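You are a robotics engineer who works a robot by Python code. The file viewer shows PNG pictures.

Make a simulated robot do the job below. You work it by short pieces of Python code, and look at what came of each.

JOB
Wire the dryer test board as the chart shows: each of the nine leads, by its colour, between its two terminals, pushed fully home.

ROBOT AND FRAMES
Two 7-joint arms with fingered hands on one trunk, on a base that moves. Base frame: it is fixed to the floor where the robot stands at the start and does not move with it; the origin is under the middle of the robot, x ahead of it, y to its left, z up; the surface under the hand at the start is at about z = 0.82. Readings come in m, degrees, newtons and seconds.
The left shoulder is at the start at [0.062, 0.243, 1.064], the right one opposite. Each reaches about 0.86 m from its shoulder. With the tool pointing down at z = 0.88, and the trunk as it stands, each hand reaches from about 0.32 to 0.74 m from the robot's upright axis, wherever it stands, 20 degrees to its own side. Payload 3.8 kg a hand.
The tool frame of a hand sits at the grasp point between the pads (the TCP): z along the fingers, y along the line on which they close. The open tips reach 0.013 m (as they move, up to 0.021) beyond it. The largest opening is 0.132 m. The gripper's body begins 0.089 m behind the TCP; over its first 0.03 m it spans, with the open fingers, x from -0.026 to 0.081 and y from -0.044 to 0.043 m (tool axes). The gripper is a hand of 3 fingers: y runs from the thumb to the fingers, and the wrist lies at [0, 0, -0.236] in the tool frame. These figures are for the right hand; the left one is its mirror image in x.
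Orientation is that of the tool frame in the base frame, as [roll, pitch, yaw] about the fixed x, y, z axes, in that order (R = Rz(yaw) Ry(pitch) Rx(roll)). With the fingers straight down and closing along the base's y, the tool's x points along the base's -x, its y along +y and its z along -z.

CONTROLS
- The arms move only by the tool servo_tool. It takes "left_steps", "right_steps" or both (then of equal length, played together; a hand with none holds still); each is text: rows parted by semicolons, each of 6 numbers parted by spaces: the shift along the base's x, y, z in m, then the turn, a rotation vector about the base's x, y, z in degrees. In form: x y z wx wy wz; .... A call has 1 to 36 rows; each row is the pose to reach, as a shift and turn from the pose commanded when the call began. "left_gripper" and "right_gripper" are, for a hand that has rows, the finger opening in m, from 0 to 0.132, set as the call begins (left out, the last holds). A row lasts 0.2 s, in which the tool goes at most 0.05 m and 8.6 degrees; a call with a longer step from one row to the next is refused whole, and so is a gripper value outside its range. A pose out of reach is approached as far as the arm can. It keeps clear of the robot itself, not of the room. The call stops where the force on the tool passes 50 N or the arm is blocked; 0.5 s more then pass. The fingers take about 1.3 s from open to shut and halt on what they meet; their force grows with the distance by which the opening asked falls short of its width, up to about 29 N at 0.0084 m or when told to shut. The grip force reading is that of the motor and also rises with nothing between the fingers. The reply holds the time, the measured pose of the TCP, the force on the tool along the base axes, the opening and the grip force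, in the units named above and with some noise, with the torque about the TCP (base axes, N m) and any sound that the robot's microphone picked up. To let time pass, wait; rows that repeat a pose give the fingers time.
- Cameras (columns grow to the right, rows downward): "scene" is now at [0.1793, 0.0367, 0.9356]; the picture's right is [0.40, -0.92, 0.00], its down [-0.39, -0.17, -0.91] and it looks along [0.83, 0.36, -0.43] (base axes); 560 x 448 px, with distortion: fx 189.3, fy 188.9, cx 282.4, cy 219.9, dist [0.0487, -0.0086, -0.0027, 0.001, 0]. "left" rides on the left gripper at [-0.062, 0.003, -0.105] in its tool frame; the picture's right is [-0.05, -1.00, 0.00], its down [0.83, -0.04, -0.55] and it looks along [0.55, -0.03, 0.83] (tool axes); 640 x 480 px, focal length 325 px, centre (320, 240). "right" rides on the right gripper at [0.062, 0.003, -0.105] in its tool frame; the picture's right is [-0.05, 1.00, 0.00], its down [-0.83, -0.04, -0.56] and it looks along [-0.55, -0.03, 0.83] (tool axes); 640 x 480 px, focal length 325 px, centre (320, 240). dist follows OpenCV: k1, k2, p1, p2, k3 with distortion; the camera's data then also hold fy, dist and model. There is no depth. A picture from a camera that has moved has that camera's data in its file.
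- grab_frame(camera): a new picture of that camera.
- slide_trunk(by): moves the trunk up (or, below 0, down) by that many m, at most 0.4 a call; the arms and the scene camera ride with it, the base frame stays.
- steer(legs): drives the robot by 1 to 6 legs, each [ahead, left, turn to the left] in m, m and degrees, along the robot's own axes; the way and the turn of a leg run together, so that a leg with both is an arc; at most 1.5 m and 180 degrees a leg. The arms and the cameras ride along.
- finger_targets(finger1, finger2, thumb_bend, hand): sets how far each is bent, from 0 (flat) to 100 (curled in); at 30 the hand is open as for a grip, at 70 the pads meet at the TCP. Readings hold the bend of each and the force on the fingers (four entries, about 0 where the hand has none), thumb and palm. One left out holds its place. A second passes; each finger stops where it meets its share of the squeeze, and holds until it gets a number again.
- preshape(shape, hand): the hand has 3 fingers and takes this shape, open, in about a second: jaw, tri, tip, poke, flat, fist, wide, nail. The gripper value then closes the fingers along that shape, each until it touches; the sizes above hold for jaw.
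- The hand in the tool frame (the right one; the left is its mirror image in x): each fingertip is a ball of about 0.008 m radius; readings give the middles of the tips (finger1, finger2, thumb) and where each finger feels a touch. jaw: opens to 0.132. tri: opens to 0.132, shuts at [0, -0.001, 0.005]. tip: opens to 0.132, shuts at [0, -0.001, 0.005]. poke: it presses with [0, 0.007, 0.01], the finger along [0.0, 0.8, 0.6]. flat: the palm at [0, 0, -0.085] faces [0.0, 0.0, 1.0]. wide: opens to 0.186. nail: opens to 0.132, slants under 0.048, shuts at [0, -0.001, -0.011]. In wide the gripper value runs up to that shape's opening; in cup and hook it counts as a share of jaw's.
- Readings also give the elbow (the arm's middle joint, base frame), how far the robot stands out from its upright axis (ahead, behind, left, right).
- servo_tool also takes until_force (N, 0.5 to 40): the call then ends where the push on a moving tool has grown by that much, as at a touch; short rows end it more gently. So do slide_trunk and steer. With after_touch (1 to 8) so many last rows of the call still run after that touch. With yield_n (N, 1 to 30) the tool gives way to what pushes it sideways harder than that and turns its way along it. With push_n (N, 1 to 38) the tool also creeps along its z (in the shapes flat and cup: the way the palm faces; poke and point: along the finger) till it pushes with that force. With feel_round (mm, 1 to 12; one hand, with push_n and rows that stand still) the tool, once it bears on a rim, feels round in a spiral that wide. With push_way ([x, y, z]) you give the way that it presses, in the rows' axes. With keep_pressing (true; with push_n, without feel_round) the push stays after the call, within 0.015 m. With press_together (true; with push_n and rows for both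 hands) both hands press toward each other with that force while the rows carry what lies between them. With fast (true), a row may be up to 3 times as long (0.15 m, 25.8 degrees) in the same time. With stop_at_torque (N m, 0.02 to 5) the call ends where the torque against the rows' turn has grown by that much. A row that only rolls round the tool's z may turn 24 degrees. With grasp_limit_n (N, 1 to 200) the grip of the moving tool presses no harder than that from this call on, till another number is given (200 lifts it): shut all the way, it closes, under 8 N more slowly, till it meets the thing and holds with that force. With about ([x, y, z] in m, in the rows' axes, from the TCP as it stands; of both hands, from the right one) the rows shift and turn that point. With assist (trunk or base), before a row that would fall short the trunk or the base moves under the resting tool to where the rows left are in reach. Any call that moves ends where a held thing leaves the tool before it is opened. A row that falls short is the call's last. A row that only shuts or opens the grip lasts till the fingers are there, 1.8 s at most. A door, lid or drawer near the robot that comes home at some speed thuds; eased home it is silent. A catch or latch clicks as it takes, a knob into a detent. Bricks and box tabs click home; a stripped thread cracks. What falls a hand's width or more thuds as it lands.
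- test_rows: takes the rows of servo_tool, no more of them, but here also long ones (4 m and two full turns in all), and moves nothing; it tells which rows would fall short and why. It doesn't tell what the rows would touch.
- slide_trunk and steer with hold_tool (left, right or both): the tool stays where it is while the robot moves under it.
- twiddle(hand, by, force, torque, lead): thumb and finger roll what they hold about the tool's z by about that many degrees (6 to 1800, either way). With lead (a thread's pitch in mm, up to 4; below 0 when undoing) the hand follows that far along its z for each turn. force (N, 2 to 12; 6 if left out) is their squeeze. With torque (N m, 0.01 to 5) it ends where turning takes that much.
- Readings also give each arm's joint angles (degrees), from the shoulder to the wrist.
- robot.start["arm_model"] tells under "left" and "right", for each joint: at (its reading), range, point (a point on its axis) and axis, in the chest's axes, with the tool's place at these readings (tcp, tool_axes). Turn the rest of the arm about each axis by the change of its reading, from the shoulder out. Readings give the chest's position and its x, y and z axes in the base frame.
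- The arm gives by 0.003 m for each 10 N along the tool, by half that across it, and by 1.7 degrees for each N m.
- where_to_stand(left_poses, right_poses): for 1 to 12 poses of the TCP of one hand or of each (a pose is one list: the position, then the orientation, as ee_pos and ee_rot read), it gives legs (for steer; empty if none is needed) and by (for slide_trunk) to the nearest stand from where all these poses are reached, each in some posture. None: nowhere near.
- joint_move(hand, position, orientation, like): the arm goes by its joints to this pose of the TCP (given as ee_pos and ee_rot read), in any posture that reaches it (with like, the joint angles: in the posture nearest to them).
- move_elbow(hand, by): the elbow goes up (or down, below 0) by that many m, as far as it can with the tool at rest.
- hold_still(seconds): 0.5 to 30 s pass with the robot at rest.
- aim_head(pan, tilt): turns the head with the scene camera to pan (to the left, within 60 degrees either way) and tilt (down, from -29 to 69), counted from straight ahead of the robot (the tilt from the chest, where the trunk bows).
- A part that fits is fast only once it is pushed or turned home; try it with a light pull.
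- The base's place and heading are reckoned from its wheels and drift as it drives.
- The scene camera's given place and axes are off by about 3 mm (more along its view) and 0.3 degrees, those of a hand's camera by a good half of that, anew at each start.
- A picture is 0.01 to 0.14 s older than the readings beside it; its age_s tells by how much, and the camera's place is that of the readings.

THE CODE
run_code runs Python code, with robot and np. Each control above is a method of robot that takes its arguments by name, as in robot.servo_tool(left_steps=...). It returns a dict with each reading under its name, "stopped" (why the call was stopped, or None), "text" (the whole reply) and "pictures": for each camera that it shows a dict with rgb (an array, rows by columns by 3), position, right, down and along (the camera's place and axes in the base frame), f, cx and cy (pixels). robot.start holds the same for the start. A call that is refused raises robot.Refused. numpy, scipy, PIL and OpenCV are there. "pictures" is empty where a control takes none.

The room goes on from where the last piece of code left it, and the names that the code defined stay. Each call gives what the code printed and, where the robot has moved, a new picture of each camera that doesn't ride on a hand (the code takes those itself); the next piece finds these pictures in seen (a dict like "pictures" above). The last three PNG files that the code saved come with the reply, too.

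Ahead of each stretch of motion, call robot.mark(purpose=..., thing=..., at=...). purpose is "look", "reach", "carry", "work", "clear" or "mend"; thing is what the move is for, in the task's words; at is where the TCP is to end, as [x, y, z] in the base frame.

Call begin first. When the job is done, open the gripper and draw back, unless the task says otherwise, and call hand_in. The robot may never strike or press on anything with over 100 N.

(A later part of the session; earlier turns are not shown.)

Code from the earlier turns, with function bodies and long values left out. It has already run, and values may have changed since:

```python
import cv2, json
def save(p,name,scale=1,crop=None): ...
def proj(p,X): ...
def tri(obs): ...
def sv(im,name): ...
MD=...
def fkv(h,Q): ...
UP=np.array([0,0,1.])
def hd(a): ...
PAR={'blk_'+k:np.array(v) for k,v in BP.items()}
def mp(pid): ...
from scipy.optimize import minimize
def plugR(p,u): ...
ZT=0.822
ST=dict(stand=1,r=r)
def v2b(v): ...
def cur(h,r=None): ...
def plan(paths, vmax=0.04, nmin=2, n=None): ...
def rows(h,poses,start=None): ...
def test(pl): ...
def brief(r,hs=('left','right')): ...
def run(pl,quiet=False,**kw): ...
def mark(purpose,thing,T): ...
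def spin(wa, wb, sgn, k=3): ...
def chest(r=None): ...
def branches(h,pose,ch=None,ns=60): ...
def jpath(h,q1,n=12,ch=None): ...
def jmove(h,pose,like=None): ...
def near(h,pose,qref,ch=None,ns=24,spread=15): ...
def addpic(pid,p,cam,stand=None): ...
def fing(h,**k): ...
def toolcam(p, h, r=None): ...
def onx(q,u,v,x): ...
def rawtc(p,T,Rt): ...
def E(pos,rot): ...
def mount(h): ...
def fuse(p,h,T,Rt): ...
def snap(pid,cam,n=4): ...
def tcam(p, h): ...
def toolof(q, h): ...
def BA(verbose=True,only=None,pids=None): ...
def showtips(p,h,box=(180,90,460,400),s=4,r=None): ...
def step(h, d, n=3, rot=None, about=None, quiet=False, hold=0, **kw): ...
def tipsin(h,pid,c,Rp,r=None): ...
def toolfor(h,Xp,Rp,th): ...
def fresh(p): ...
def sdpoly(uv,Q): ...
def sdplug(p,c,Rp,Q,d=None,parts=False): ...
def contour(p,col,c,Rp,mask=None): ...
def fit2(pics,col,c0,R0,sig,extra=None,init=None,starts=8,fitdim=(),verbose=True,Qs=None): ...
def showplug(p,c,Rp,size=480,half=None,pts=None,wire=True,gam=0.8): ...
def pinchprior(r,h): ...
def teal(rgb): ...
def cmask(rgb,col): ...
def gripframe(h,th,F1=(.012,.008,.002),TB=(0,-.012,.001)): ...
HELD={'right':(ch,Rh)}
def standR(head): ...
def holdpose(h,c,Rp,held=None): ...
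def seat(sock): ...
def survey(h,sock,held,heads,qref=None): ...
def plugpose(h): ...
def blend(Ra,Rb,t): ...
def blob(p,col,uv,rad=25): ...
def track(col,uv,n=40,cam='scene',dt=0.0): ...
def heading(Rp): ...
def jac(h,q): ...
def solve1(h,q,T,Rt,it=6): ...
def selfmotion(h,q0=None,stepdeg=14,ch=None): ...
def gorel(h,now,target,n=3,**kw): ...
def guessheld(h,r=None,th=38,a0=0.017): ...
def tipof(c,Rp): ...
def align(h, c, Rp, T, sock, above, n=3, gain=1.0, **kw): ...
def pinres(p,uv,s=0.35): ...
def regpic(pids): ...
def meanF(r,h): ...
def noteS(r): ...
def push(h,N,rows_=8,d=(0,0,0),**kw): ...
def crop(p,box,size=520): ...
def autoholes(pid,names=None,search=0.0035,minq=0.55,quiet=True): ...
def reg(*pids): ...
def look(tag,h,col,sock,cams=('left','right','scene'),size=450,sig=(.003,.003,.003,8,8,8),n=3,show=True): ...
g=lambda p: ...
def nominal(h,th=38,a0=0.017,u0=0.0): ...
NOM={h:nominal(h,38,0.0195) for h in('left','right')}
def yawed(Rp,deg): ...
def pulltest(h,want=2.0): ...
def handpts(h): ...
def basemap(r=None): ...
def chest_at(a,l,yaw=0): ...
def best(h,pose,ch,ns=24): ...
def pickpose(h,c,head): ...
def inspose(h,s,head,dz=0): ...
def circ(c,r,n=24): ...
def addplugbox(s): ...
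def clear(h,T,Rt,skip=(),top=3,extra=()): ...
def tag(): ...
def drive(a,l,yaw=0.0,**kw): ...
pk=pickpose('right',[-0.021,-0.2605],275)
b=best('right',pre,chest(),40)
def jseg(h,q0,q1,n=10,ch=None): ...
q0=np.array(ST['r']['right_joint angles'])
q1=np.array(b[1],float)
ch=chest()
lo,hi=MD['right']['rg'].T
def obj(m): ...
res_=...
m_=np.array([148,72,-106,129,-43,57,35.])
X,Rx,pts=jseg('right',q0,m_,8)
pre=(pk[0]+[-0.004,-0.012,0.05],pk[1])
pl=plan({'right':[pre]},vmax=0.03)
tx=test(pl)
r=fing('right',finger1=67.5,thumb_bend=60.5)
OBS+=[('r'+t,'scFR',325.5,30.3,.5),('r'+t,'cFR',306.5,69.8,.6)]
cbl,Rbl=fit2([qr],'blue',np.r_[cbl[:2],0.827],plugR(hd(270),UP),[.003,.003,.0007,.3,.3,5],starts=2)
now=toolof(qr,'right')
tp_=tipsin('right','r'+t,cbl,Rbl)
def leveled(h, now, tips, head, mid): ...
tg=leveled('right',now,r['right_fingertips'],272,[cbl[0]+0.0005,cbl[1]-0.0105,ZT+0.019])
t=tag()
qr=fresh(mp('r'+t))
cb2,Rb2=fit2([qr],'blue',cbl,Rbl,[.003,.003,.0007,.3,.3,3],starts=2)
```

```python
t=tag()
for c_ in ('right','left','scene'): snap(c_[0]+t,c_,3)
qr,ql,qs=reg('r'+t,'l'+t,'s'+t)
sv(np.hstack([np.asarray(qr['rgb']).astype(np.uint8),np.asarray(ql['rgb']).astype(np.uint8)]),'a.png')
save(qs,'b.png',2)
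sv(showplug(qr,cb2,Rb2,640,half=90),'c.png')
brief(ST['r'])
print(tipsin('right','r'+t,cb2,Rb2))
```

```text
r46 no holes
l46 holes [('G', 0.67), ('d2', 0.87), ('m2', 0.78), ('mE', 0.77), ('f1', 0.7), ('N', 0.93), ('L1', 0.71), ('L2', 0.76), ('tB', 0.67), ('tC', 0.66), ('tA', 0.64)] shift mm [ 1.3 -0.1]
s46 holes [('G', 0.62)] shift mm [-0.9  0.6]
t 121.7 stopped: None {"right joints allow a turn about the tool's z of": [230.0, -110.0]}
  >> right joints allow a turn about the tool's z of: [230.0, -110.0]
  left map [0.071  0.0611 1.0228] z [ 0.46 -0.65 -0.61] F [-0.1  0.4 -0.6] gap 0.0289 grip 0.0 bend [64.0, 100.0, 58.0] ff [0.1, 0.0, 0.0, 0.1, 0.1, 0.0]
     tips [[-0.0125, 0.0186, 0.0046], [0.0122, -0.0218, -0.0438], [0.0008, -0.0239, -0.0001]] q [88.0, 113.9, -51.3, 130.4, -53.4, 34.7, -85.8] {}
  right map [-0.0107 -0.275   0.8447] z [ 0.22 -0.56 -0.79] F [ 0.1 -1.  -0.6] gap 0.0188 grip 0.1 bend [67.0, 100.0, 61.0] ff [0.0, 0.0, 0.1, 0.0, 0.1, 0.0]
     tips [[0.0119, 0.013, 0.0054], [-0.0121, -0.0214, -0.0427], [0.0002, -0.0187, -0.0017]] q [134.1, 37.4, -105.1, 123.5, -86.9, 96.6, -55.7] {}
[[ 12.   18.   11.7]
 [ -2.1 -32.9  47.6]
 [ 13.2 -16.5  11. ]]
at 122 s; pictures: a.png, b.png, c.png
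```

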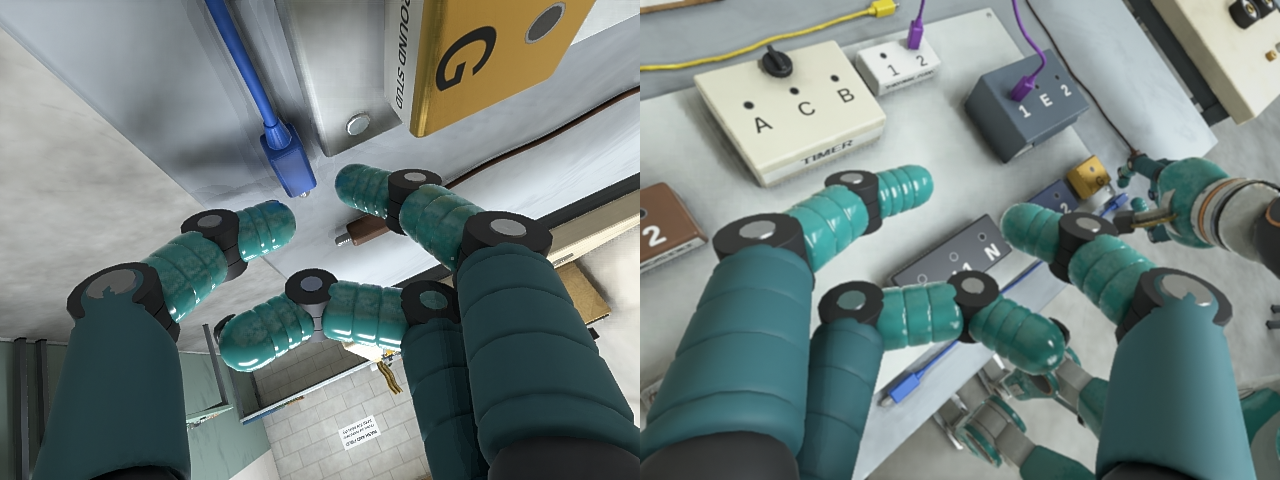

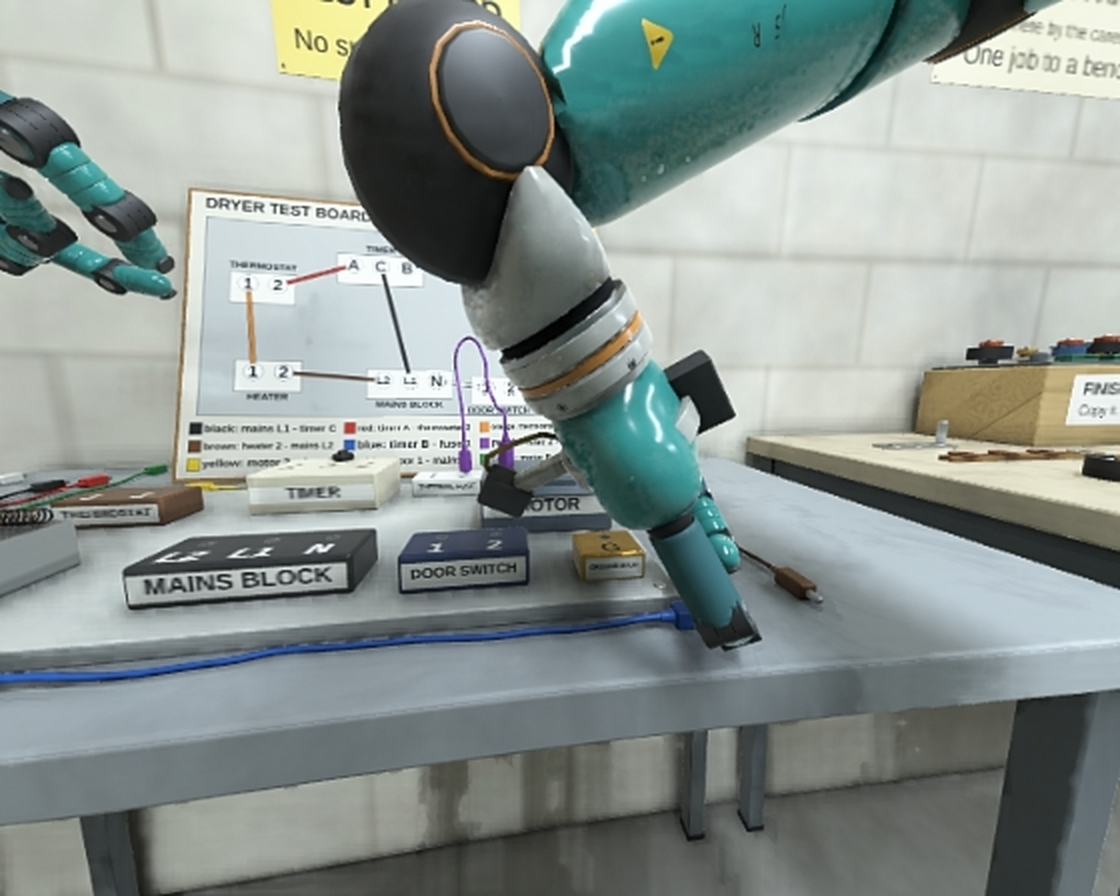

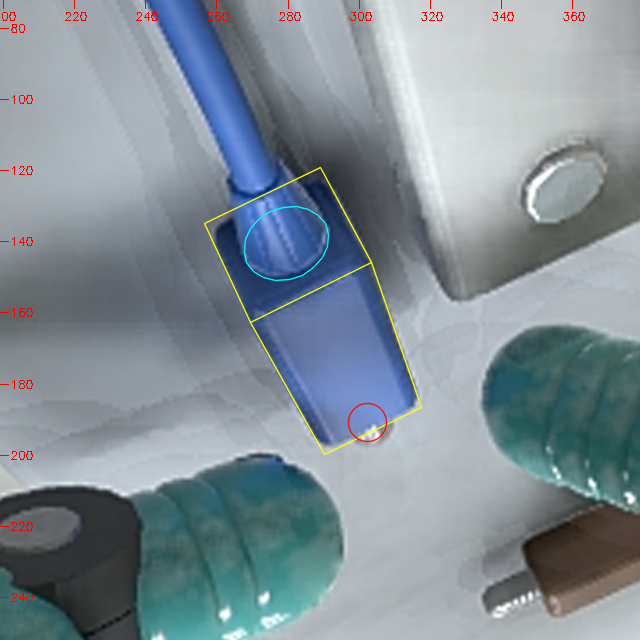

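```python
T0,R0_=cur('right')
mark('reach','blue lead plug',T0+[-0.0165,0.018,-0.0075])
W=np.array([[-.0005,0,-.003],[-.0015,0,-.006],[-.004,0.0003,-.0075],[-.007,0.0012,-.0075],[-.010,0.0025,-.0075],[-.013,0.005,-.0075],[-.0152,0.009,-.0075],[-.0162,0.0135,-.0075],[-.0165,0.018,-.0075]])
r=robot.servo_tool(right_steps='; '.join('%.5f %.5f %.5f 0 0 0'%tuple(v2b(w)) for w in W),until_force=5); ST['r']=r; brief(r,['right'])
t=tag()
for c_ in ('right','scene'): snap(c_[0]+t,c_,3)
qr,qs=reg('r'+t,'s'+t)
c0=np.array([-0.022,-0.2573,ZT+0.0056]); R0=plugR(hd(265),UP)
cb3,Rb3=fit2([qr],'blue',c0,R0,(.006,.006,.0007,3,3,15))
print(cb3,np.degrees(np.arctan2(Rb3[1,0],Rb3[0,0])),tipsin('right','r'+t,cb3,Rb3))
sv(np.hstack([showplug(qr,cb3,Rb3,640,half=90),showplug(qs,cb3,Rb3,640,half=40)]),'c.png')
```

```text
t 124.0 stopped: None {"right joints allow a turn about the tool's z of": [220.0, -120.0]}
  >> right joints allow a turn about the tool's z of: [220.0, -120.0]
  right map [-0.0265 -0.2566  0.8383] z [ 0.22 -0.56 -0.79] F [0.4 0.1 0.1] gap 0.0199 grip 0.0 bend [66.0, 100.0, 61.0] ff [0.1, 0.0, 0.0, 0.0, 0.0, 0.1]
     tips [[0.0113, 0.0138, 0.0063], [-0.0121, -0.0214, -0.0427], [0.0002, -0.0187, -0.0017]] q [133.4, 33.0, -103.8, 123.1, -85.5, 97.0, -51.6] {}
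r47 holes [('G', 0.61)] shift mm [0.2 0.1]
s47 no holes
blue shift [ 0.3 -2.5 -0. ] turn [ 0.1  2.3 -1.1] sd [0.8 0.1 0.5] [0.9 0.8 0.4] n [(133, 236)] rms 0.27 {}
[-0.02450943 -0.25741836  0.82757135] -96.11297170650009 [[ -6.2  13.9   4.6]
 [-15.9 -38.   42. ]
 [ -2.5 -21.2   4.9]]
at 124 s; pictures: scene, c.png
```

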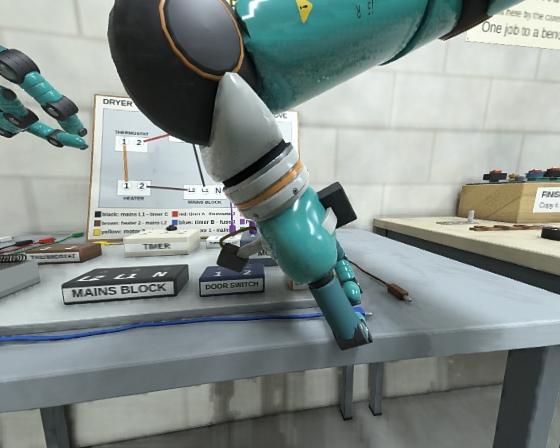

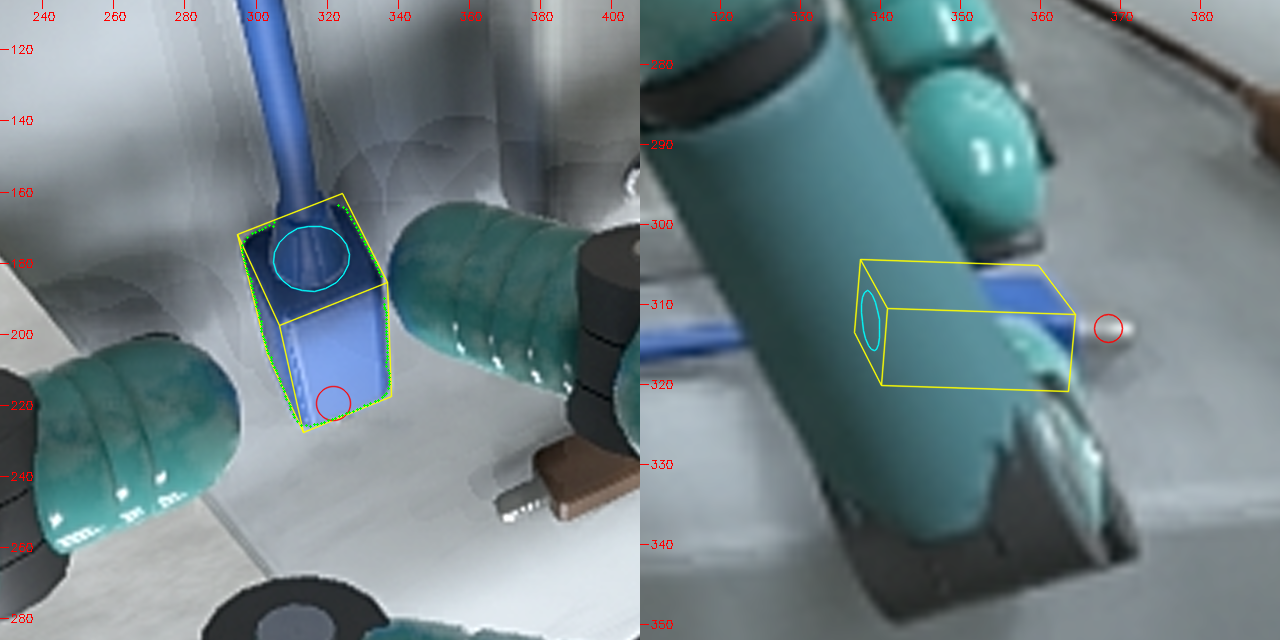

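```python
T0,R0_=cur('right'); Tn,Rn=toolof(qr,'right')
tips=np.array(ST['r']['right_fingertips']); F1w=Tn+Rn@tips[0]
mark('reach','blue lead plug',T0+[0,0.002,-0.004])
r=step('right',[-0.0012,0.0003,-0.0015],3,rot=[0,0,-6],about=F1w-Tn)
r=step('right',[0,0,-0.007],7,until_force=3)
t=tag(); snap('r'+t,'right',3); qr,=reg('r'+t)
cb3,Rb3=fit2([qr],'blue',cb3,Rb3,(.003,.003,.0005,3,3,8))
print(cb3,np.degrees(np.arctan2(Rb3[1,0],Rb3[0,0])),tipsin('right','r'+t,cb3,Rb3))
sv(showplug(qr,cb3,Rb3,640,half=90),'c.png')
```

```text
t 124.9 stopped: None {"right joints allow a turn about the tool's z of": [240.0, -120.0]}
  >> right joints allow a turn about the tool's z of: [240.0, -120.0]
  right map [-0.0291 -0.2547  0.8371] z [ 0.17 -0.59 -0.79] F [-0.3  0.   0.5] gap 0.0193 grip 0.0 bend [67.0, 100.0, 61.0] ff [0.1, 0.0, 0.1, 0.1, 0.0, 0.0]
     tips [[0.0117, 0.013, 0.0063], [-0.0121, -0.0214, -0.0427], [0.0002, -0.0187, -0.0017]] q [132.7, 32.6, -103.4, 120.0, -82.5, 97.5, -48.9] {}
t 126.2 stopped: stopped in row 4 (right hand): the force on the tool changed by as much as was asked; the commanded pose now lies on the row's line, as far along as the tool got {"right joints allow a turn about the tool's z of": [240.0, -120.0], 'stopped in row 4 (right hand)': "the force on the tool changed by as much as was asked; the commanded pose now lies on the row's line, as far along as the tool got"}
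  >> right joints allow a turn about the tool's z of: [240.0, -120.0]
  >> stopped in row 4 (right hand): the force on the tool changed by as much as was asked; the commanded pose now lies on the row's line, as far along as the tool got
  right map [-0.029  -0.2548  0.8345] z [ 0.17 -0.59 -0.79] F [-0.6 -0.4  0.1] gap 0.0183 grip 0.1 bend [67.0, 100.0, 60.0] ff [0.0, 0.0, 0.0, 0.1, 0.1, 0.0]
     tips [[0.0121, 0.0135, 0.0056], [-0.0121, -0.0214, -0.0427], [0.0005, -0.0167, -0.003]] q [132.5, 32.5, -103.5, 120.1, -82.7, 97.4, -48.7] {}
r48 holes [('G', 0.6)] shift mm [0.6 0.2]
blue shift [-0.9 -2.4  0.4] turn [-1.5  1.  -0.7] sd [1.  0.1 0.6] [0.9 1.  0.4] n [(117, 222)] rms 0.32 {}
[-0.02681867 -0.25627357  0.82804799] -96.87016387127332 [[ -5.8  14.6   1.6]
 [-19.7 -37.3  37. ]
 [ -5.  -18.9   2.3]]
at 126 s; pictures: scene, c.png
```

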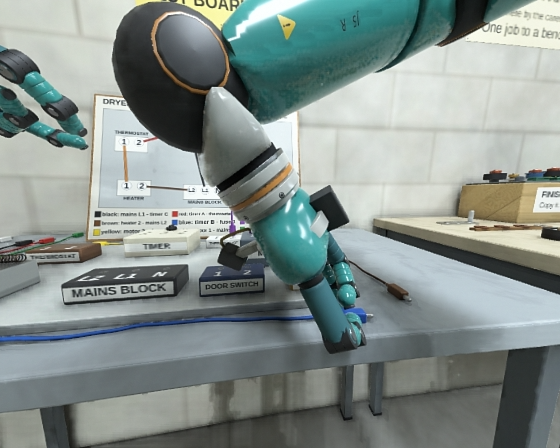

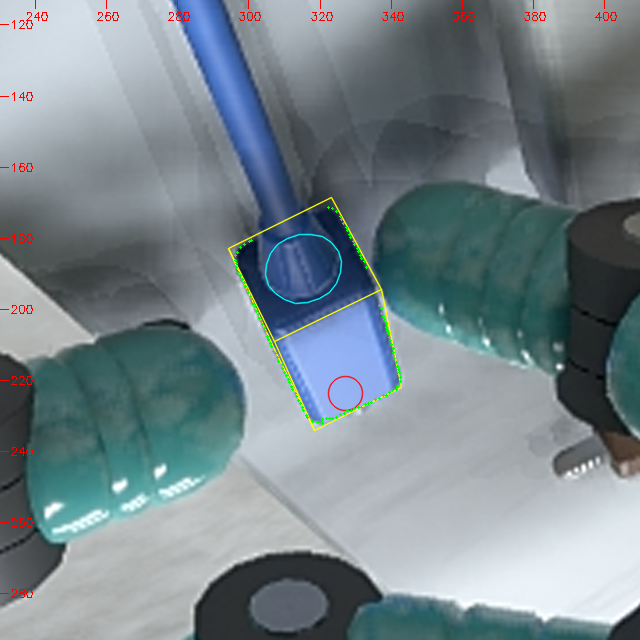

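```python
r=step('right',[0,0,-0.0012],1,hold=1)
r=fing('right',finger1=82,thumb_bend=63)
t=tag(); snap('r'+t,'right',3); snap('s'+t,'scene',3); qr,qs=reg('r'+t,'s'+t)
cb4,Rb4=fit2([qr],'blue',cb3,Rb3,(.004,.004,.001,8,8,8))
print(cb4,np.degrees(np.arctan2(Rb4[1,0],Rb4[0,0])),tipsin('right','r'+t,cb4,Rb4))
sv(np.hstack([showplug(qr,cb4,Rb4,640,half=90),showplug(qs,cb4,Rb4,640,half=40)]),'c.png')
```

```text
t 127.1 stopped: None {"right joints allow a turn about the tool's z of": [240.0, -120.0]}
  >> right joints allow a turn about the tool's z of: [240.0, -120.0]
  right map [-0.029  -0.2547  0.8342] z [ 0.17 -0.59 -0.79] F [-0.1  0.1  2. ] gap 0.0189 grip 1.1 bend [67.0, 100.0, 60.0] ff [1.0, 0.0, 0.0, 0.0, 0.0, 0.0]
     tips [[0.0121, 0.0135, 0.0056], [-0.0121, -0.0214, -0.0427], [-0.0001, -0.018, -0.0037]] q [132.5, 32.4, -103.5, 120.1, -82.8, 97.4, -48.5] {'right_touch': [[0.0165, 0.0118, 0.0137], None, None]}
t 128.3 stopped: None {}
  right map [-0.0288 -0.2546  0.834 ] z [ 0.17 -0.59 -0.79] F [-0.9 -0.5  1.2] gap 0.0095 grip 9.3 bend [72.0, 100.0, 61.0] ff [10.3, 0.0, 0.0, 0.0, 8.6, 0.1]
     tips [[0.0119, 0.006, 0.0012], [-0.0121, -0.0214, -0.0427], [-0.0002, -0.0138, -0.004]] q [132.5, 32.4, -103.5, 120.1, -82.8, 97.4, -48.6] {'right_touch': [[0.0102, 0.0031, 0.0017], None, [0.004, -0.0096, 0.0007]]}
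r49 holes [('G', 0.62)] shift mm [-0.3  1.3]
s49 no holes
blue shift [-0.6 -2.7  0. ] turn [ 0.5 -0.3  8.7] sd [1.2 0.1 0.6] [1.9 1.  0.8] n [(64, 167)] rms 0.3 {}
[-0.02940376 -0.2553818   0.82818805] -88.1749717692555 [[ -7.2  10.6   1.5]
 [-24.2 -30.9  36.9]
 [ -6.5 -13.    4.2]]
at 128 s; pictures: scene, c.png
```

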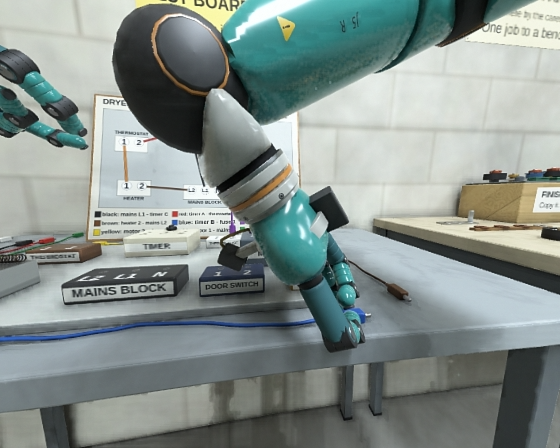

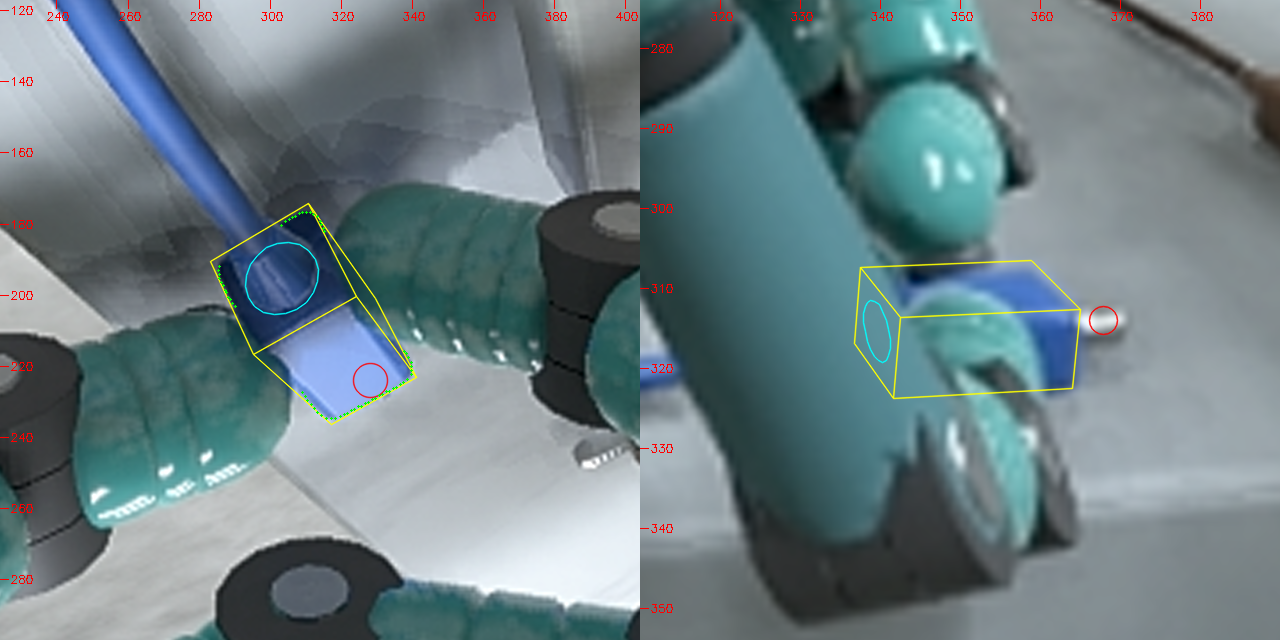

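```python
Tn,Rn=toolof(qr,'right'); HELD['right']=(Rn.T@(cb4-Tn),Rn.T@Rb4)
def touchin(h,r=None):
    r=r or ST['r']; ct,Gt=HELD[h]; return [None if x is None else ((np.array(x)-ct)@Gt*1e3).round(1).tolist() for x in r.get(h+'_touch',[])]
print(touchin('right'))
def liftway(h,cend,head,mid=None):
    c0,R0=plugpose(h); R1=standR(head); cend=np.array(cend); d=cend-c0; W=[]
    for fxy,fz,fr in[(0,0.04,0),(0.12,0.2,0.12),(0.45,0.48,0.5),(0.8,0.75,0.85),(1,1,1)]:
        c=c0+np.r_[d[:2]*fxy,d[2]*fz]
        if mid is not None and 0<fz<1: c[:2]+=np.array(mid)*np.sin(np.pi*fz)
        W.append(holdpose(h,c,blend(R0,R1,fr)))
    return W
W=liftway('right',[0.01,-0.085,1.25],90,mid=[-0.02,0.01])
pl=plan({'right':W},vmax=0.03); print(len(pl['right'])); print(test(pl))
for hd_ in(-90,-75):
    print(test(plan({'left':[holdpose('left',[0.01,-0.045,0.983],standR(hd_),NOM['left'])]})))
```

```text
[[-6.4, 7.3, 0.9], None, [-5.5, -6.8, 0.1]]
18
every row is in reach
right fingertips at the last pose, as now bent (base frame): [[0.418, 0.161, 1.257], [0.38, 0.122, 1.274], [0.394, 0.157, 1.256]]
every row is in reach
left fingertips at the last pose, as now bent (base frame): [[0.424, 0.207, 0.983], [0.368, 0.235, 1.008], [0.382, 0.196, 0.992]]
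every row is in reach
left fingertips at the last pose, as now bent (base frame): [[0.422, 0.213, 0.983], [0.361, 0.225, 1.008], [0.384, 0.191, 0.992]]
at 128 s; pictures: scene
```

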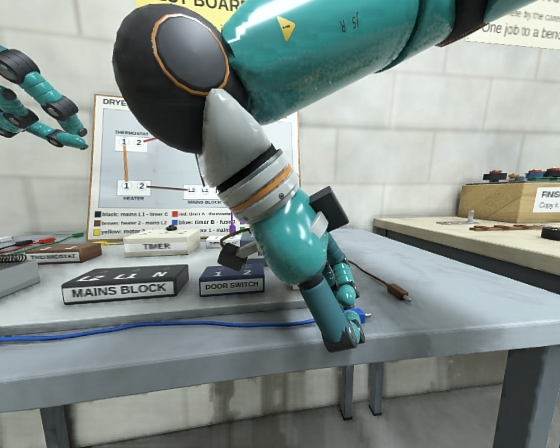

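```python
WL=[holdpose('left',[0.012,0.055,0.985],standR(-90),NOM['left'])]
pl=plan({'right':W,'left':WL},vmax=0.028); print(len(pl['right']),test(pl))
mark('carry','blue lead',W[-1][0])
r=run(pl)
r=robot.hold_still(seconds=2); ST['r']=r
t=tag()
for c_ in ('right','left','scene'): snap(c_[0]+t,c_,1)
qr,ql,qs=reg('r'+t,'l'+t,'s'+t)
sv(np.hstack([np.asarray(qr['rgb']).astype(np.uint8),np.asarray(ql['rgb']).astype(np.uint8)]),'a.png')
```

```text
19 every row is in reach
left fingertips at the last pose, as now bent (base frame): [[0.415, 0.307, 0.985], [0.36, 0.335, 1.01], [0.373, 0.296, 0.994]]
right fingertips at the last pose, as now bent (base frame): [[0.418, 0.161, 1.257], [0.38, 0.122, 1.274], [0.394, 0.157, 1.256]]
t 132.6 stopped: None {"left joints allow a turn about the tool's z of": [40.0, -350.0], "right joints allow a turn about the tool's z of": [250.0, -110.0]}
  >> left joints allow a turn about the tool's z of: [40.0, -350.0]
  >> right joints allow a turn about the tool's z of: [250.0, -110.0]
  right map [ 0.0085 -0.091   1.2508] z [ 0.15  0.75 -0.64] F [-0.4 -0.5  0.1] gap 0.0089 grip 7.6 bend [72.0, 100.0, 61.0] ff [7.6, 0.1, 0.0, 0.0, 7.7, 0.0]
     tips [[0.012, 0.0059, 0.0016], [-0.0121, -0.0214, -0.0427], [0.0, -0.0134, -0.0048]] q [141.0, 63.3, -56.8, 101.3, -56.3, 67.3, -66.3] {'right_touch': [[0.0095, 0.0009, 0.0022], None, [0.0058, -0.0096, 0.0045]]}
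  left map [0.0122 0.0609 0.9841] z [ 0.15 -0.78 -0.6 ] F [ 0.5 -0.7  0.3] gap 0.0289 grip 0.2 bend [64.0, 100.0, 58.0] ff [0.1, 0.0, 0.0, 0.0, 0.1, 0.0]
     tips [[-0.0125, 0.0186, 0.0046], [0.0122, -0.0218, -0.0438], [0.0008, -0.0239, -0.0001]] q [87.8, 114.3, -60.5, 126.5, -26.5, 46.7, -132.0] {}
   off target mm [-1.4  0.4  0.1] deg 0.31
   off target mm [-0.3  1.2 -2.1] deg 0.46
r50 holes [('f1', 0.59), ('N', 0.87), ('tB', 0.57), ('tC', 0.58), ('tA', 0.58), ('s2', 0.84), ('s1', 0.85)] shift mm [1.3 0.6]
l50 holes [('G', 0.77), ('d2', 0.9), ('d1', 0.92), ('N', 0.94)] shift mm [1.3 0.8]
s50 holes [('G', 0.74), ('d2', 0.79)] shift mm [-0.9  0.5]
at 135 s; pictures: scene, a.png
```

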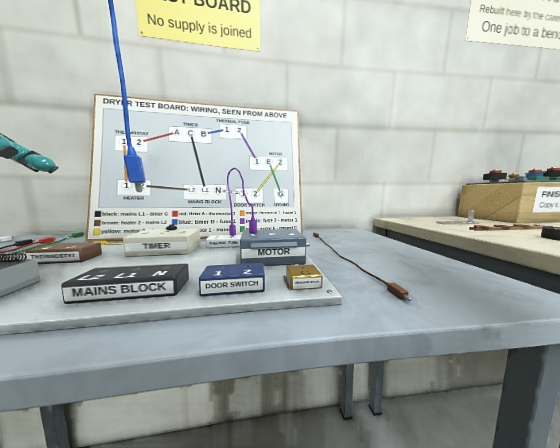

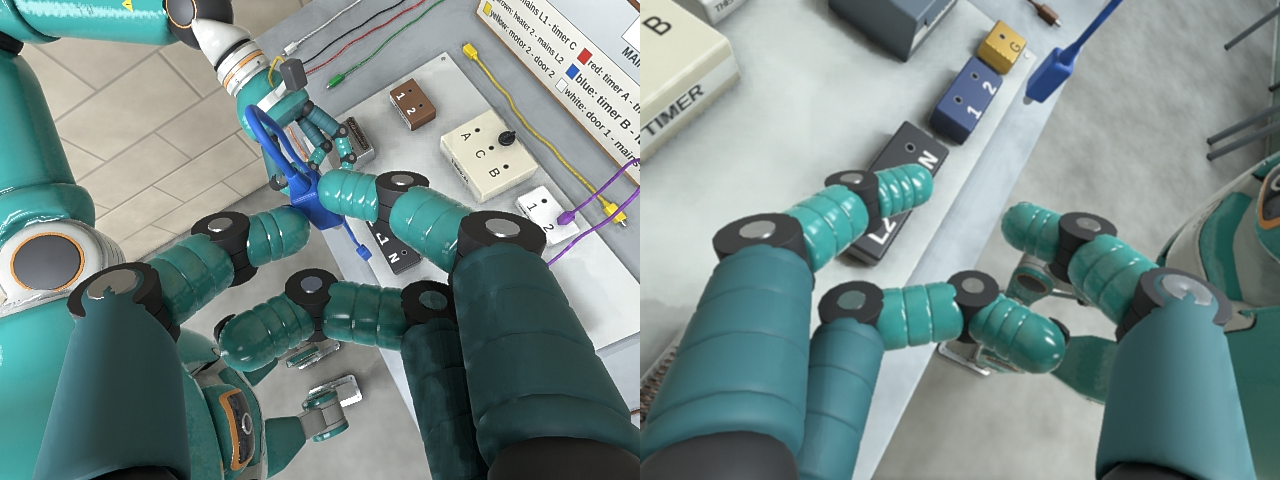

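```python
def findB(col,guess,qs_,rad=70):
    obs=[]
    for q in qs_:
        uv=proj(q,guess); b=blob(q,col,uv,rad)
        if b is not None: obs.append((q,*b))
    X,e=tri(obs); print('B',X.round(4),e); return X
XB,e=tri([(ql,410,72),(qs,135,171),(qr,363,252)]); print(XB,e)
cB,RB=fit2([ql,qs,qr],'blue',XB,standR(-90),(.005,.005,.005,30,15,15),starts=12)
print(cB,heading(RB),RB[:,0])
Tn,Rn=toolof(qr,'right')
cA,RA=fit2([qr],'blue',Tn+Rn@HELD['right'][0],Rn@HELD['right'][1],(.003,.002,.003,8,25,8),starts=12)
print(cA,heading(RA),RA[:,0],tipsin('right','r'+t,cA,RA))
sv(np.hstack([showplug(ql,cB,RB,450),showplug(qs,cB,RB,450),showplug(qr,cA,RA,450,half=60)]),'c.png')
```

```text
[ 0.00638763 -0.03873835  0.98058292] [array([-1.71,  4.59]), array([ 0.39, -1.91]), array([0.75, 0.36])]
blue shift [-0.1 -0.2  0.4] turn [-13.9   5.6   0.3] sd [0.2 0.1 0.1] [1.1 0.7 0.4] n [(125, 212), (75, 106), (25, 62)] rms 0.4 {}
[ 0.00653852 -0.03833102  0.98071861] -76.00213784336229 [ 0.00637613 -0.0980201  -0.99516401]
blue shift [-0.9  2.3 -1.1] turn [14.2 -8.1  6.4] sd [1.7 0.2 0.9] [1.7 1.7 0.7] n [(59, 236)] rms 0.7 {}
[ 0.01132301 -0.08344053  1.25011896] 75.4201462086117 [ 0.08922594 -0.15841688 -0.98333251] [[ -5.    9.3   0.8]
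 [-20.2 -20.1  47.7]
 [ -6.5 -12.3  10.3]]
at 135 s; pictures: c.png
```

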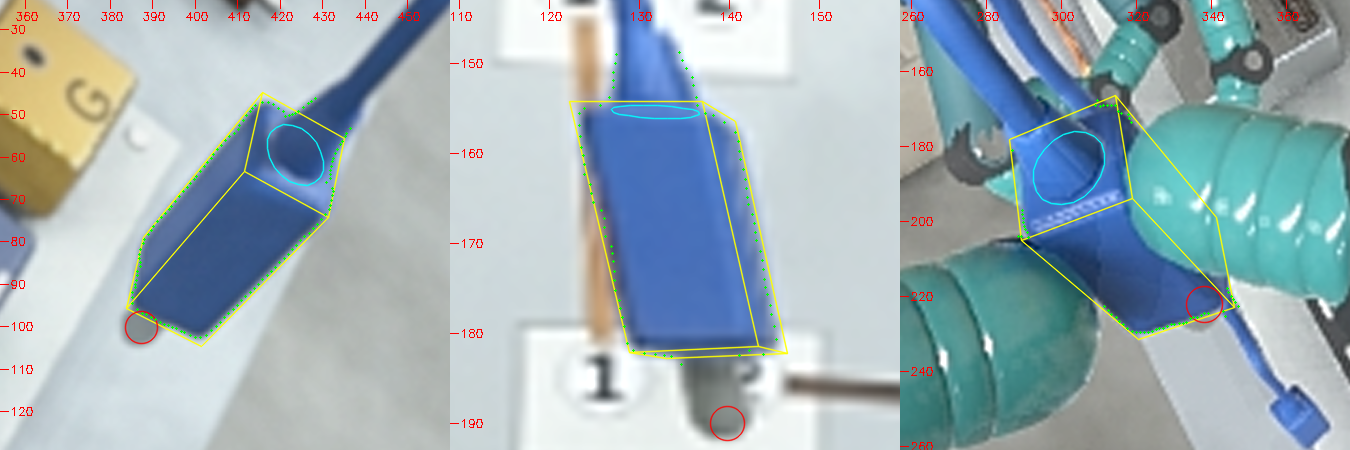

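```python
def refitB(h,col,cB,RB,cams=None,sig=(.004,.004,.004,12,8,8),n=1,show=True):
    t=tag(); cams=cams or (h,'scene','right' if h=='left' else 'left')
    for c_ in cams: snap(c_[0]+t,c_,n)
    qs_=reg(*[c_[0]+t for c_ in cams]); c,Rp=fit2(qs_,col,cB,RB,sig,starts=6); Tn,Rn=toolof(qs_[0],h)
    print(' c',c.round(4),'head',round(heading(Rp),1),'axis',Rp[:,0].round(3),'tips',tipsin(h,h[0]+t,c,Rp).tolist())
    if show: sv(np.hstack([showplug(q,c,Rp,450,half=80 if c_==h else None) for q,c_ in zip(qs_,cams)]),'c.png')
    return c,Rp,Tn,Rn
cB,RB,Tn,Rn=refitB('left','blue',cB,RB,show=False)
G_=holdpose('left',cB,RB,NOM['left']); P_=(G_[0]+RB[:,2]*0.024,G_[1])
mark('reach','hanging plug of the blue lead',G_[0])
r=gorel('left',(Tn,Rn),P_,5)
cB,RB,Tn,Rn=refitB('left','blue',cB,RB)
```

```text
l51 holes [('G', 0.77), ('d2', 0.9), ('d1', 0.91), ('N', 0.94)] shift mm [1.3 0.8]
s51 holes [('G', 0.73), ('d2', 0.8)] shift mm [-0.9  0.6]
r51 holes [('f1', 0.6), ('N', 0.86), ('tB', 0.57), ('tC', 0.58), ('tA', 0.58), ('s2', 0.84), ('s1', 0.85)] shift mm [1.4 0.6]
blue shift [ 0.3 -1.   2.3] turn [ 0.2 -1.5 -0.6] sd [0.2 0.1 0.1] [1.  0.6 0.4] n [(129, 214), (79, 108), (20, 60)] rms 0.44 {}
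 c [ 0.0069 -0.0359  0.9802] head -76.2 axis [ 0.011 -0.071 -0.997] tips [[-12.2, -48.6, 84.4], [-39.4, -4.0, 127.5], [-19.1, -4.4, 87.1]]
move mm [-10.6 -68.   -6.4] turn [-3.8 -0.  13.9]
t 136.6 stopped: None {"left joints allow a turn about the tool's z of": [80.0, -260.0]}
  >> left joints allow a turn about the tool's z of: [80.0, -260.0]
  left map [ 0.0012 -0.0084  0.9798] z [ 0.34 -0.76 -0.55] F [-0.  -0.4  0.1] gap 0.0289 grip 0.1 bend [64.0, 100.0, 58.0] ff [0.1, 0.0, 0.1, 0.1, 0.0, 0.1]
     tips [[-0.0125, 0.0186, 0.0046], [0.0122, -0.0218, -0.0438], [0.0008, -0.0239, -0.0001]] q [83.3, 112.0, -53.2, 143.5, -55.7, 22.9, -89.3] {}
l52 holes [('G', 0.81), ('d2', 0.93), ('d1', 0.94)] shift mm [ 0.8 -0.5]
s52 holes [('G', 0.74), ('d2', 0.79)] shift mm [-1.   0.4]
r52 holes [('f1', 0.58), ('N', 0.86), ('h2', 0.69), ('h1', 0.73), ('tB', 0.58), ('tC', 0.58), ('tA', 0.58), ('s2', 0.84), ('s1', 0.84)] shift mm [1.2 0.7]
blue shift [ 1.  -0.2  2.2] turn [ 4.3 -0.9  0.6] sd [0.2 0.1 0.1] [1.  0.6 0.4] n [(130, 323), (73, 107), (19, 61)] rms 0.81 {}
 c [ 0.0066 -0.0338  0.979 ] head -80.6 axis [-0.002 -0.058 -0.998] tips [[-2.4, -20.4, 26.1], [-26.3, 36.1, 54.7], [-9.2, 22.5, 15.2]]
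at 137 s; pictures: scene, c.png
```

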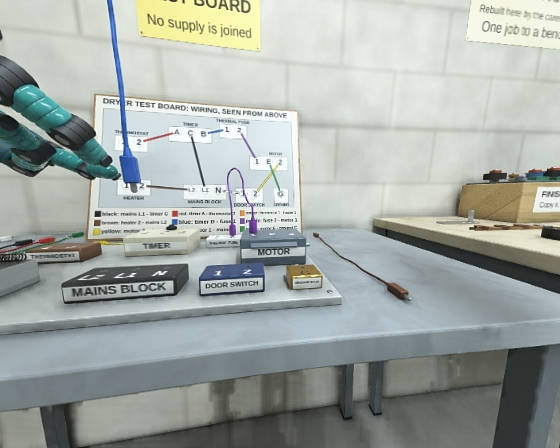

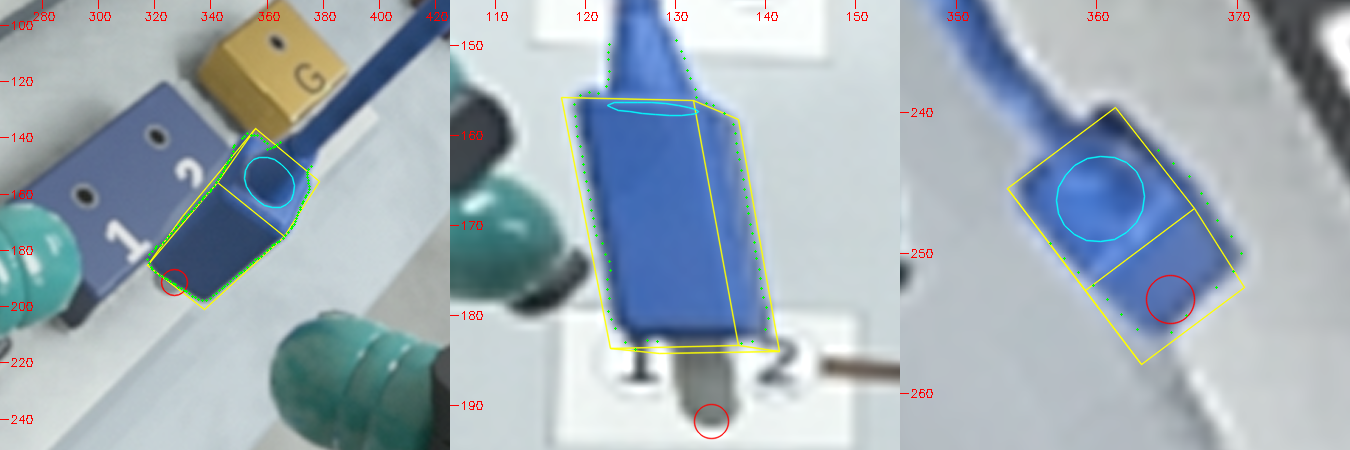

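```python
import time
def watch(cam,col,uv,n=8,dt=0.15,rad=25):
    out=[]
    for k in range(n):
        r=robot.grab_frame(camera=cam); p=r['pictures'][cam]
        m=cmask(p['rgb'],col); x0,y0=int(uv[0]),int(uv[1]); sub=m[y0-rad//3:y0+rad//3,x0-rad:x0+rad]; xs=np.arange(x0-rad,x0+rad)
        out.append((r.get('t'),round(float((sub.sum(0)*xs).sum()/sub.sum()),2))); time.sleep(dt)
    return out
print(watch('scene','blue',(130,170),12,0.12,18))
t=tag(); snap('r'+t,'right',3); qr,=reg('r'+t); Tn_,Rn_=toolof(qr,'right')
cA,RA=fit2([qr],'blue',cA,RA,(.003,.002,.003,8,25,8),starts=12)
print(cA,heading(RA),RA[:,0],tipsin('right','r'+t,cA,RA)); brief(ST['r'],['right'])
sv(np.hstack([showplug(qr,cA,RA,600,half=60),showplug(qr,cA,RA,600,half=60,wire=False)]),'c.png')
```

```text
[(None, 129.71), (None, 129.72), (None, 129.72), (None, 129.7), (None, 129.71), (None, 129.71), (None, 129.72), (None, 129.71), (None, 129.71), (None, 129.72), (None, 129.71), (None, 129.71)]
r53 holes [('f1', 0.59), ('N', 0.86), ('h2', 0.69), ('h1', 0.73), ('tB', 0.58), ('tC', 0.58), ('tA', 0.58), ('s2', 0.84), ('s1', 0.84)] shift mm [1.2 0.7]
blue shift [-4.7  2.6  3.1] turn [ 7.4  1.4 -0.7] sd [2.8 1.1 1.8] [2.6 2.  1.8] n [(39, 206)] rms 0.74 {}
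[ 0.0126059  -0.08625584  1.25542797] 68.25561409171415 [ 0.08502258 -0.13202417 -0.98759343] [[ -0.2   6.3  -3.1]
 [-16.2 -17.   46.7]
 [ -1.7 -13.9   9. ]]
t 136.6 stopped: None {"left joints allow a turn about the tool's z of": [80.0, -260.0]}
  >> left joints allow a turn about the tool's z of: [80.0, -260.0]
  right map [ 0.0085 -0.0911  1.2505] z [ 0.15  0.75 -0.64] F [-1.7 -0.5 -0.3] gap 0.0089 grip 7.6 bend [72.0, 100.0, 61.0] ff [7.5, 0.0, 0.0, 0.0, 7.9, 0.0]
     tips [[0.012, 0.0059, 0.0016], [-0.0121, -0.0214, -0.0427], [0.0, -0.0134, -0.0048]] q [140.9, 63.3, -56.8, 101.4, -56.4, 67.3, -66.3] {'right_touch': [[0.0084, 0.0009, 0.0025], None, [0.0059, -0.0099, 0.0044]]}
at 137 s; pictures: c.png
```

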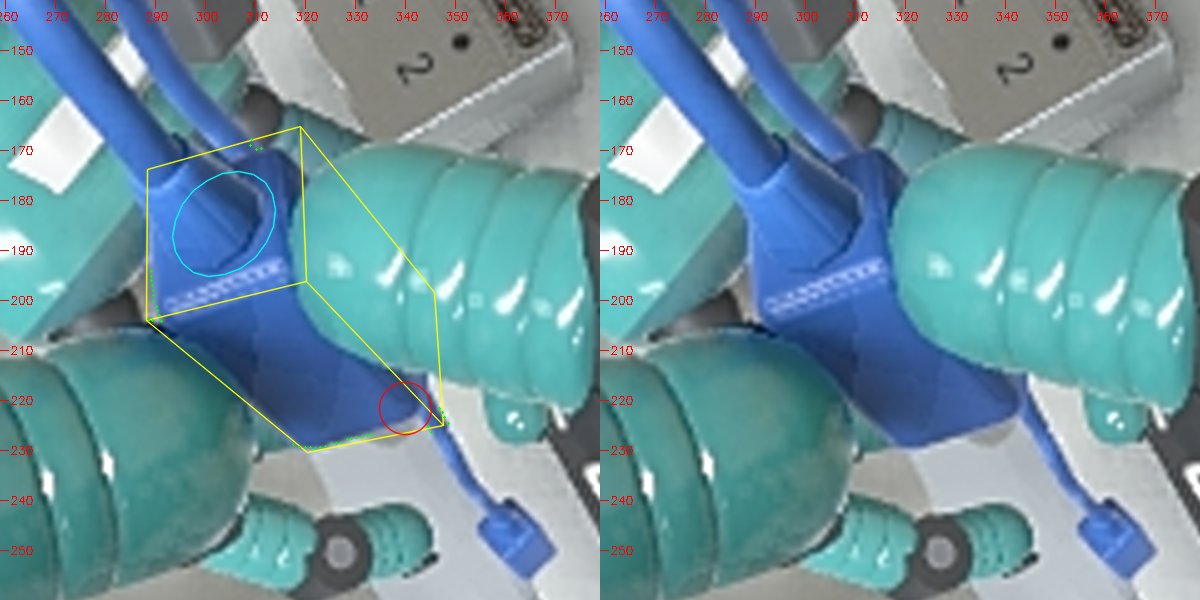

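```python
RBm=plugR(RB[:,0],-hd(-78)); cBm=np.array([0.0066,-0.0352,0.9797])
G_=holdpose('left',cBm,RBm,NOM['left'])
r=gorel('left',(Tn,Rn),G_,4)
cB,RB,Tn,Rn=refitB('left','blue',cBm,RBm,cams=('left','scene'))
```

```text
move mm [  6.1 -22.    1.1] turn [ 0.6  0.4 -1.9]
t 137.7 stopped: None {"left joints allow a turn about the tool's z of": [90.0, -250.0]}
  >> left joints allow a turn about the tool's z of: [90.0, -250.0]
  left map [ 0.0075 -0.0304  0.9804] z [ 0.31 -0.77 -0.56] F [-0.4  0.2  0.3] gap 0.0289 grip 0.0 bend [64.0, 100.0, 58.0] ff [0.1, 0.0, 0.0, 0.0, 0.1, 0.0]
     tips [[-0.0125, 0.0186, 0.0046], [0.0122, -0.0218, -0.0438], [0.0008, -0.0239, -0.0001]] q [84.6, 105.0, -51.0, 142.0, -65.6, 26.8, -78.8] {}
l54 holes [('G', 0.8), ('d2', 0.94), ('mE', 0.87)] shift mm [0.1 0.6]
s54 holes [('G', 0.73), ('d2', 0.81)] shift mm [-1.   0.5]
blue shift [-0.6 -1.2  2. ] turn [3.5 1.  1.5] sd [0.3 0.1 0.2] [1.4 0.8 0.6] n [(99, 234), (25, 26)] rms 0.98 {}
 c [ 0.0073 -0.0329  0.9802] head -81.5 axis [-0.025 -0.079 -0.997] tips [[-2.3, -22.7, 2.1], [-25.5, 33.9, 31.1], [-7.7, 20.6, -8.3]]
at 138 s; pictures: scene, c.png
```

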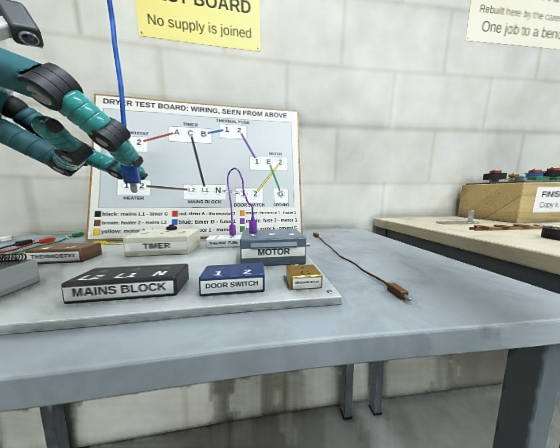

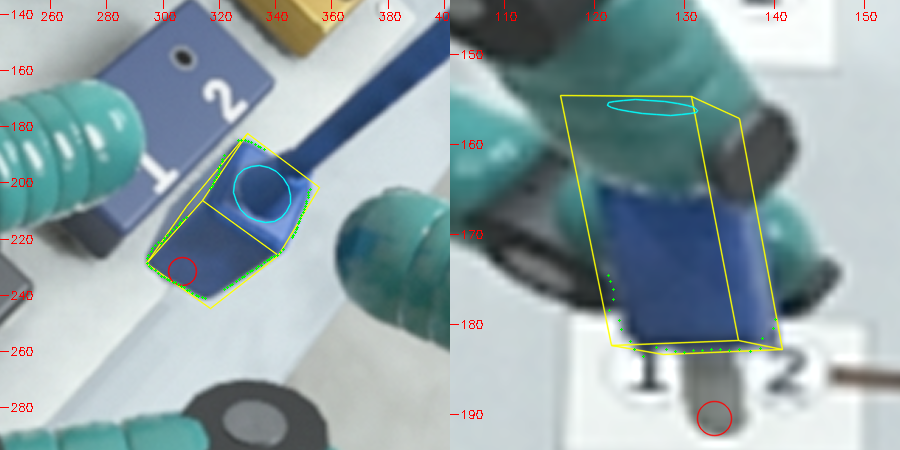

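```python
r=fing('left',finger1=82,thumb_bend=63)
cB,RB,Tn,Rn=refitB('left','blue',cB,RB,cams=('left','scene','right'),sig=(.003,.003,.003,10,8,8),n=3)
HELD['left']=(Rn.T@(cB-Tn),Rn.T@RB); print(touchin('left'))
```

```text
t 138.8 stopped: None {}
  left map [ 0.0074 -0.0301  0.9801] z [ 0.31 -0.77 -0.56] F [-0.2  0.  -0.4] gap 0.0081 grip 15.0 bend [73.0, 100.0, 63.0] ff [15.1, 0.0, 0.1, 0.1, 15.0, 0.0]
     tips [[-0.0126, 0.0043, -0.0003], [0.0122, -0.0218, -0.0438], [-0.0002, -0.016, -0.0016]] q [84.6, 105.0, -51.0, 142.0, -65.6, 26.8, -78.9] {'left_touch': [[-0.0091, -0.0003, -0.0005], None, [-0.0038, -0.011, -0.0007]]}
l55 holes [('G', 0.82), ('d2', 0.94), ('mE', 0.88)] shift mm [0.9 1. ]
s55 holes [('G', 0.74), ('d2', 0.78)] shift mm [-1.1  0.5]
r55 holes [('f1', 0.61), ('N', 0.87), ('h2', 0.71), ('h1', 0.74), ('tB', 0.57), ('tC', 0.58), ('tA', 0.58), ('s2', 0.84), ('s1', 0.86)] shift mm [1.2 0.6]
blue shift [-1.4  1.6  0.8] turn [-13.6  -0.8 -10.7] sd [0.2 0.1 0.2] [1.6 0.6 0.9] n [(64, 128), (34, 35), (4, 38)] rms 0.37 {}
 c [ 0.0056 -0.0323  0.9815] head -67.8 axis [ 0.149 -0.016 -0.989] tips [[-5.7, -11.4, -4.1], [-28.2, 19.8, 37.2], [-7.7, 12.2, -1.4]]
[[-5.6, -5.7, -3.2], None, [-7.2, 6.2, -2.8]]
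at 139 s; pictures: scene, c.png
```

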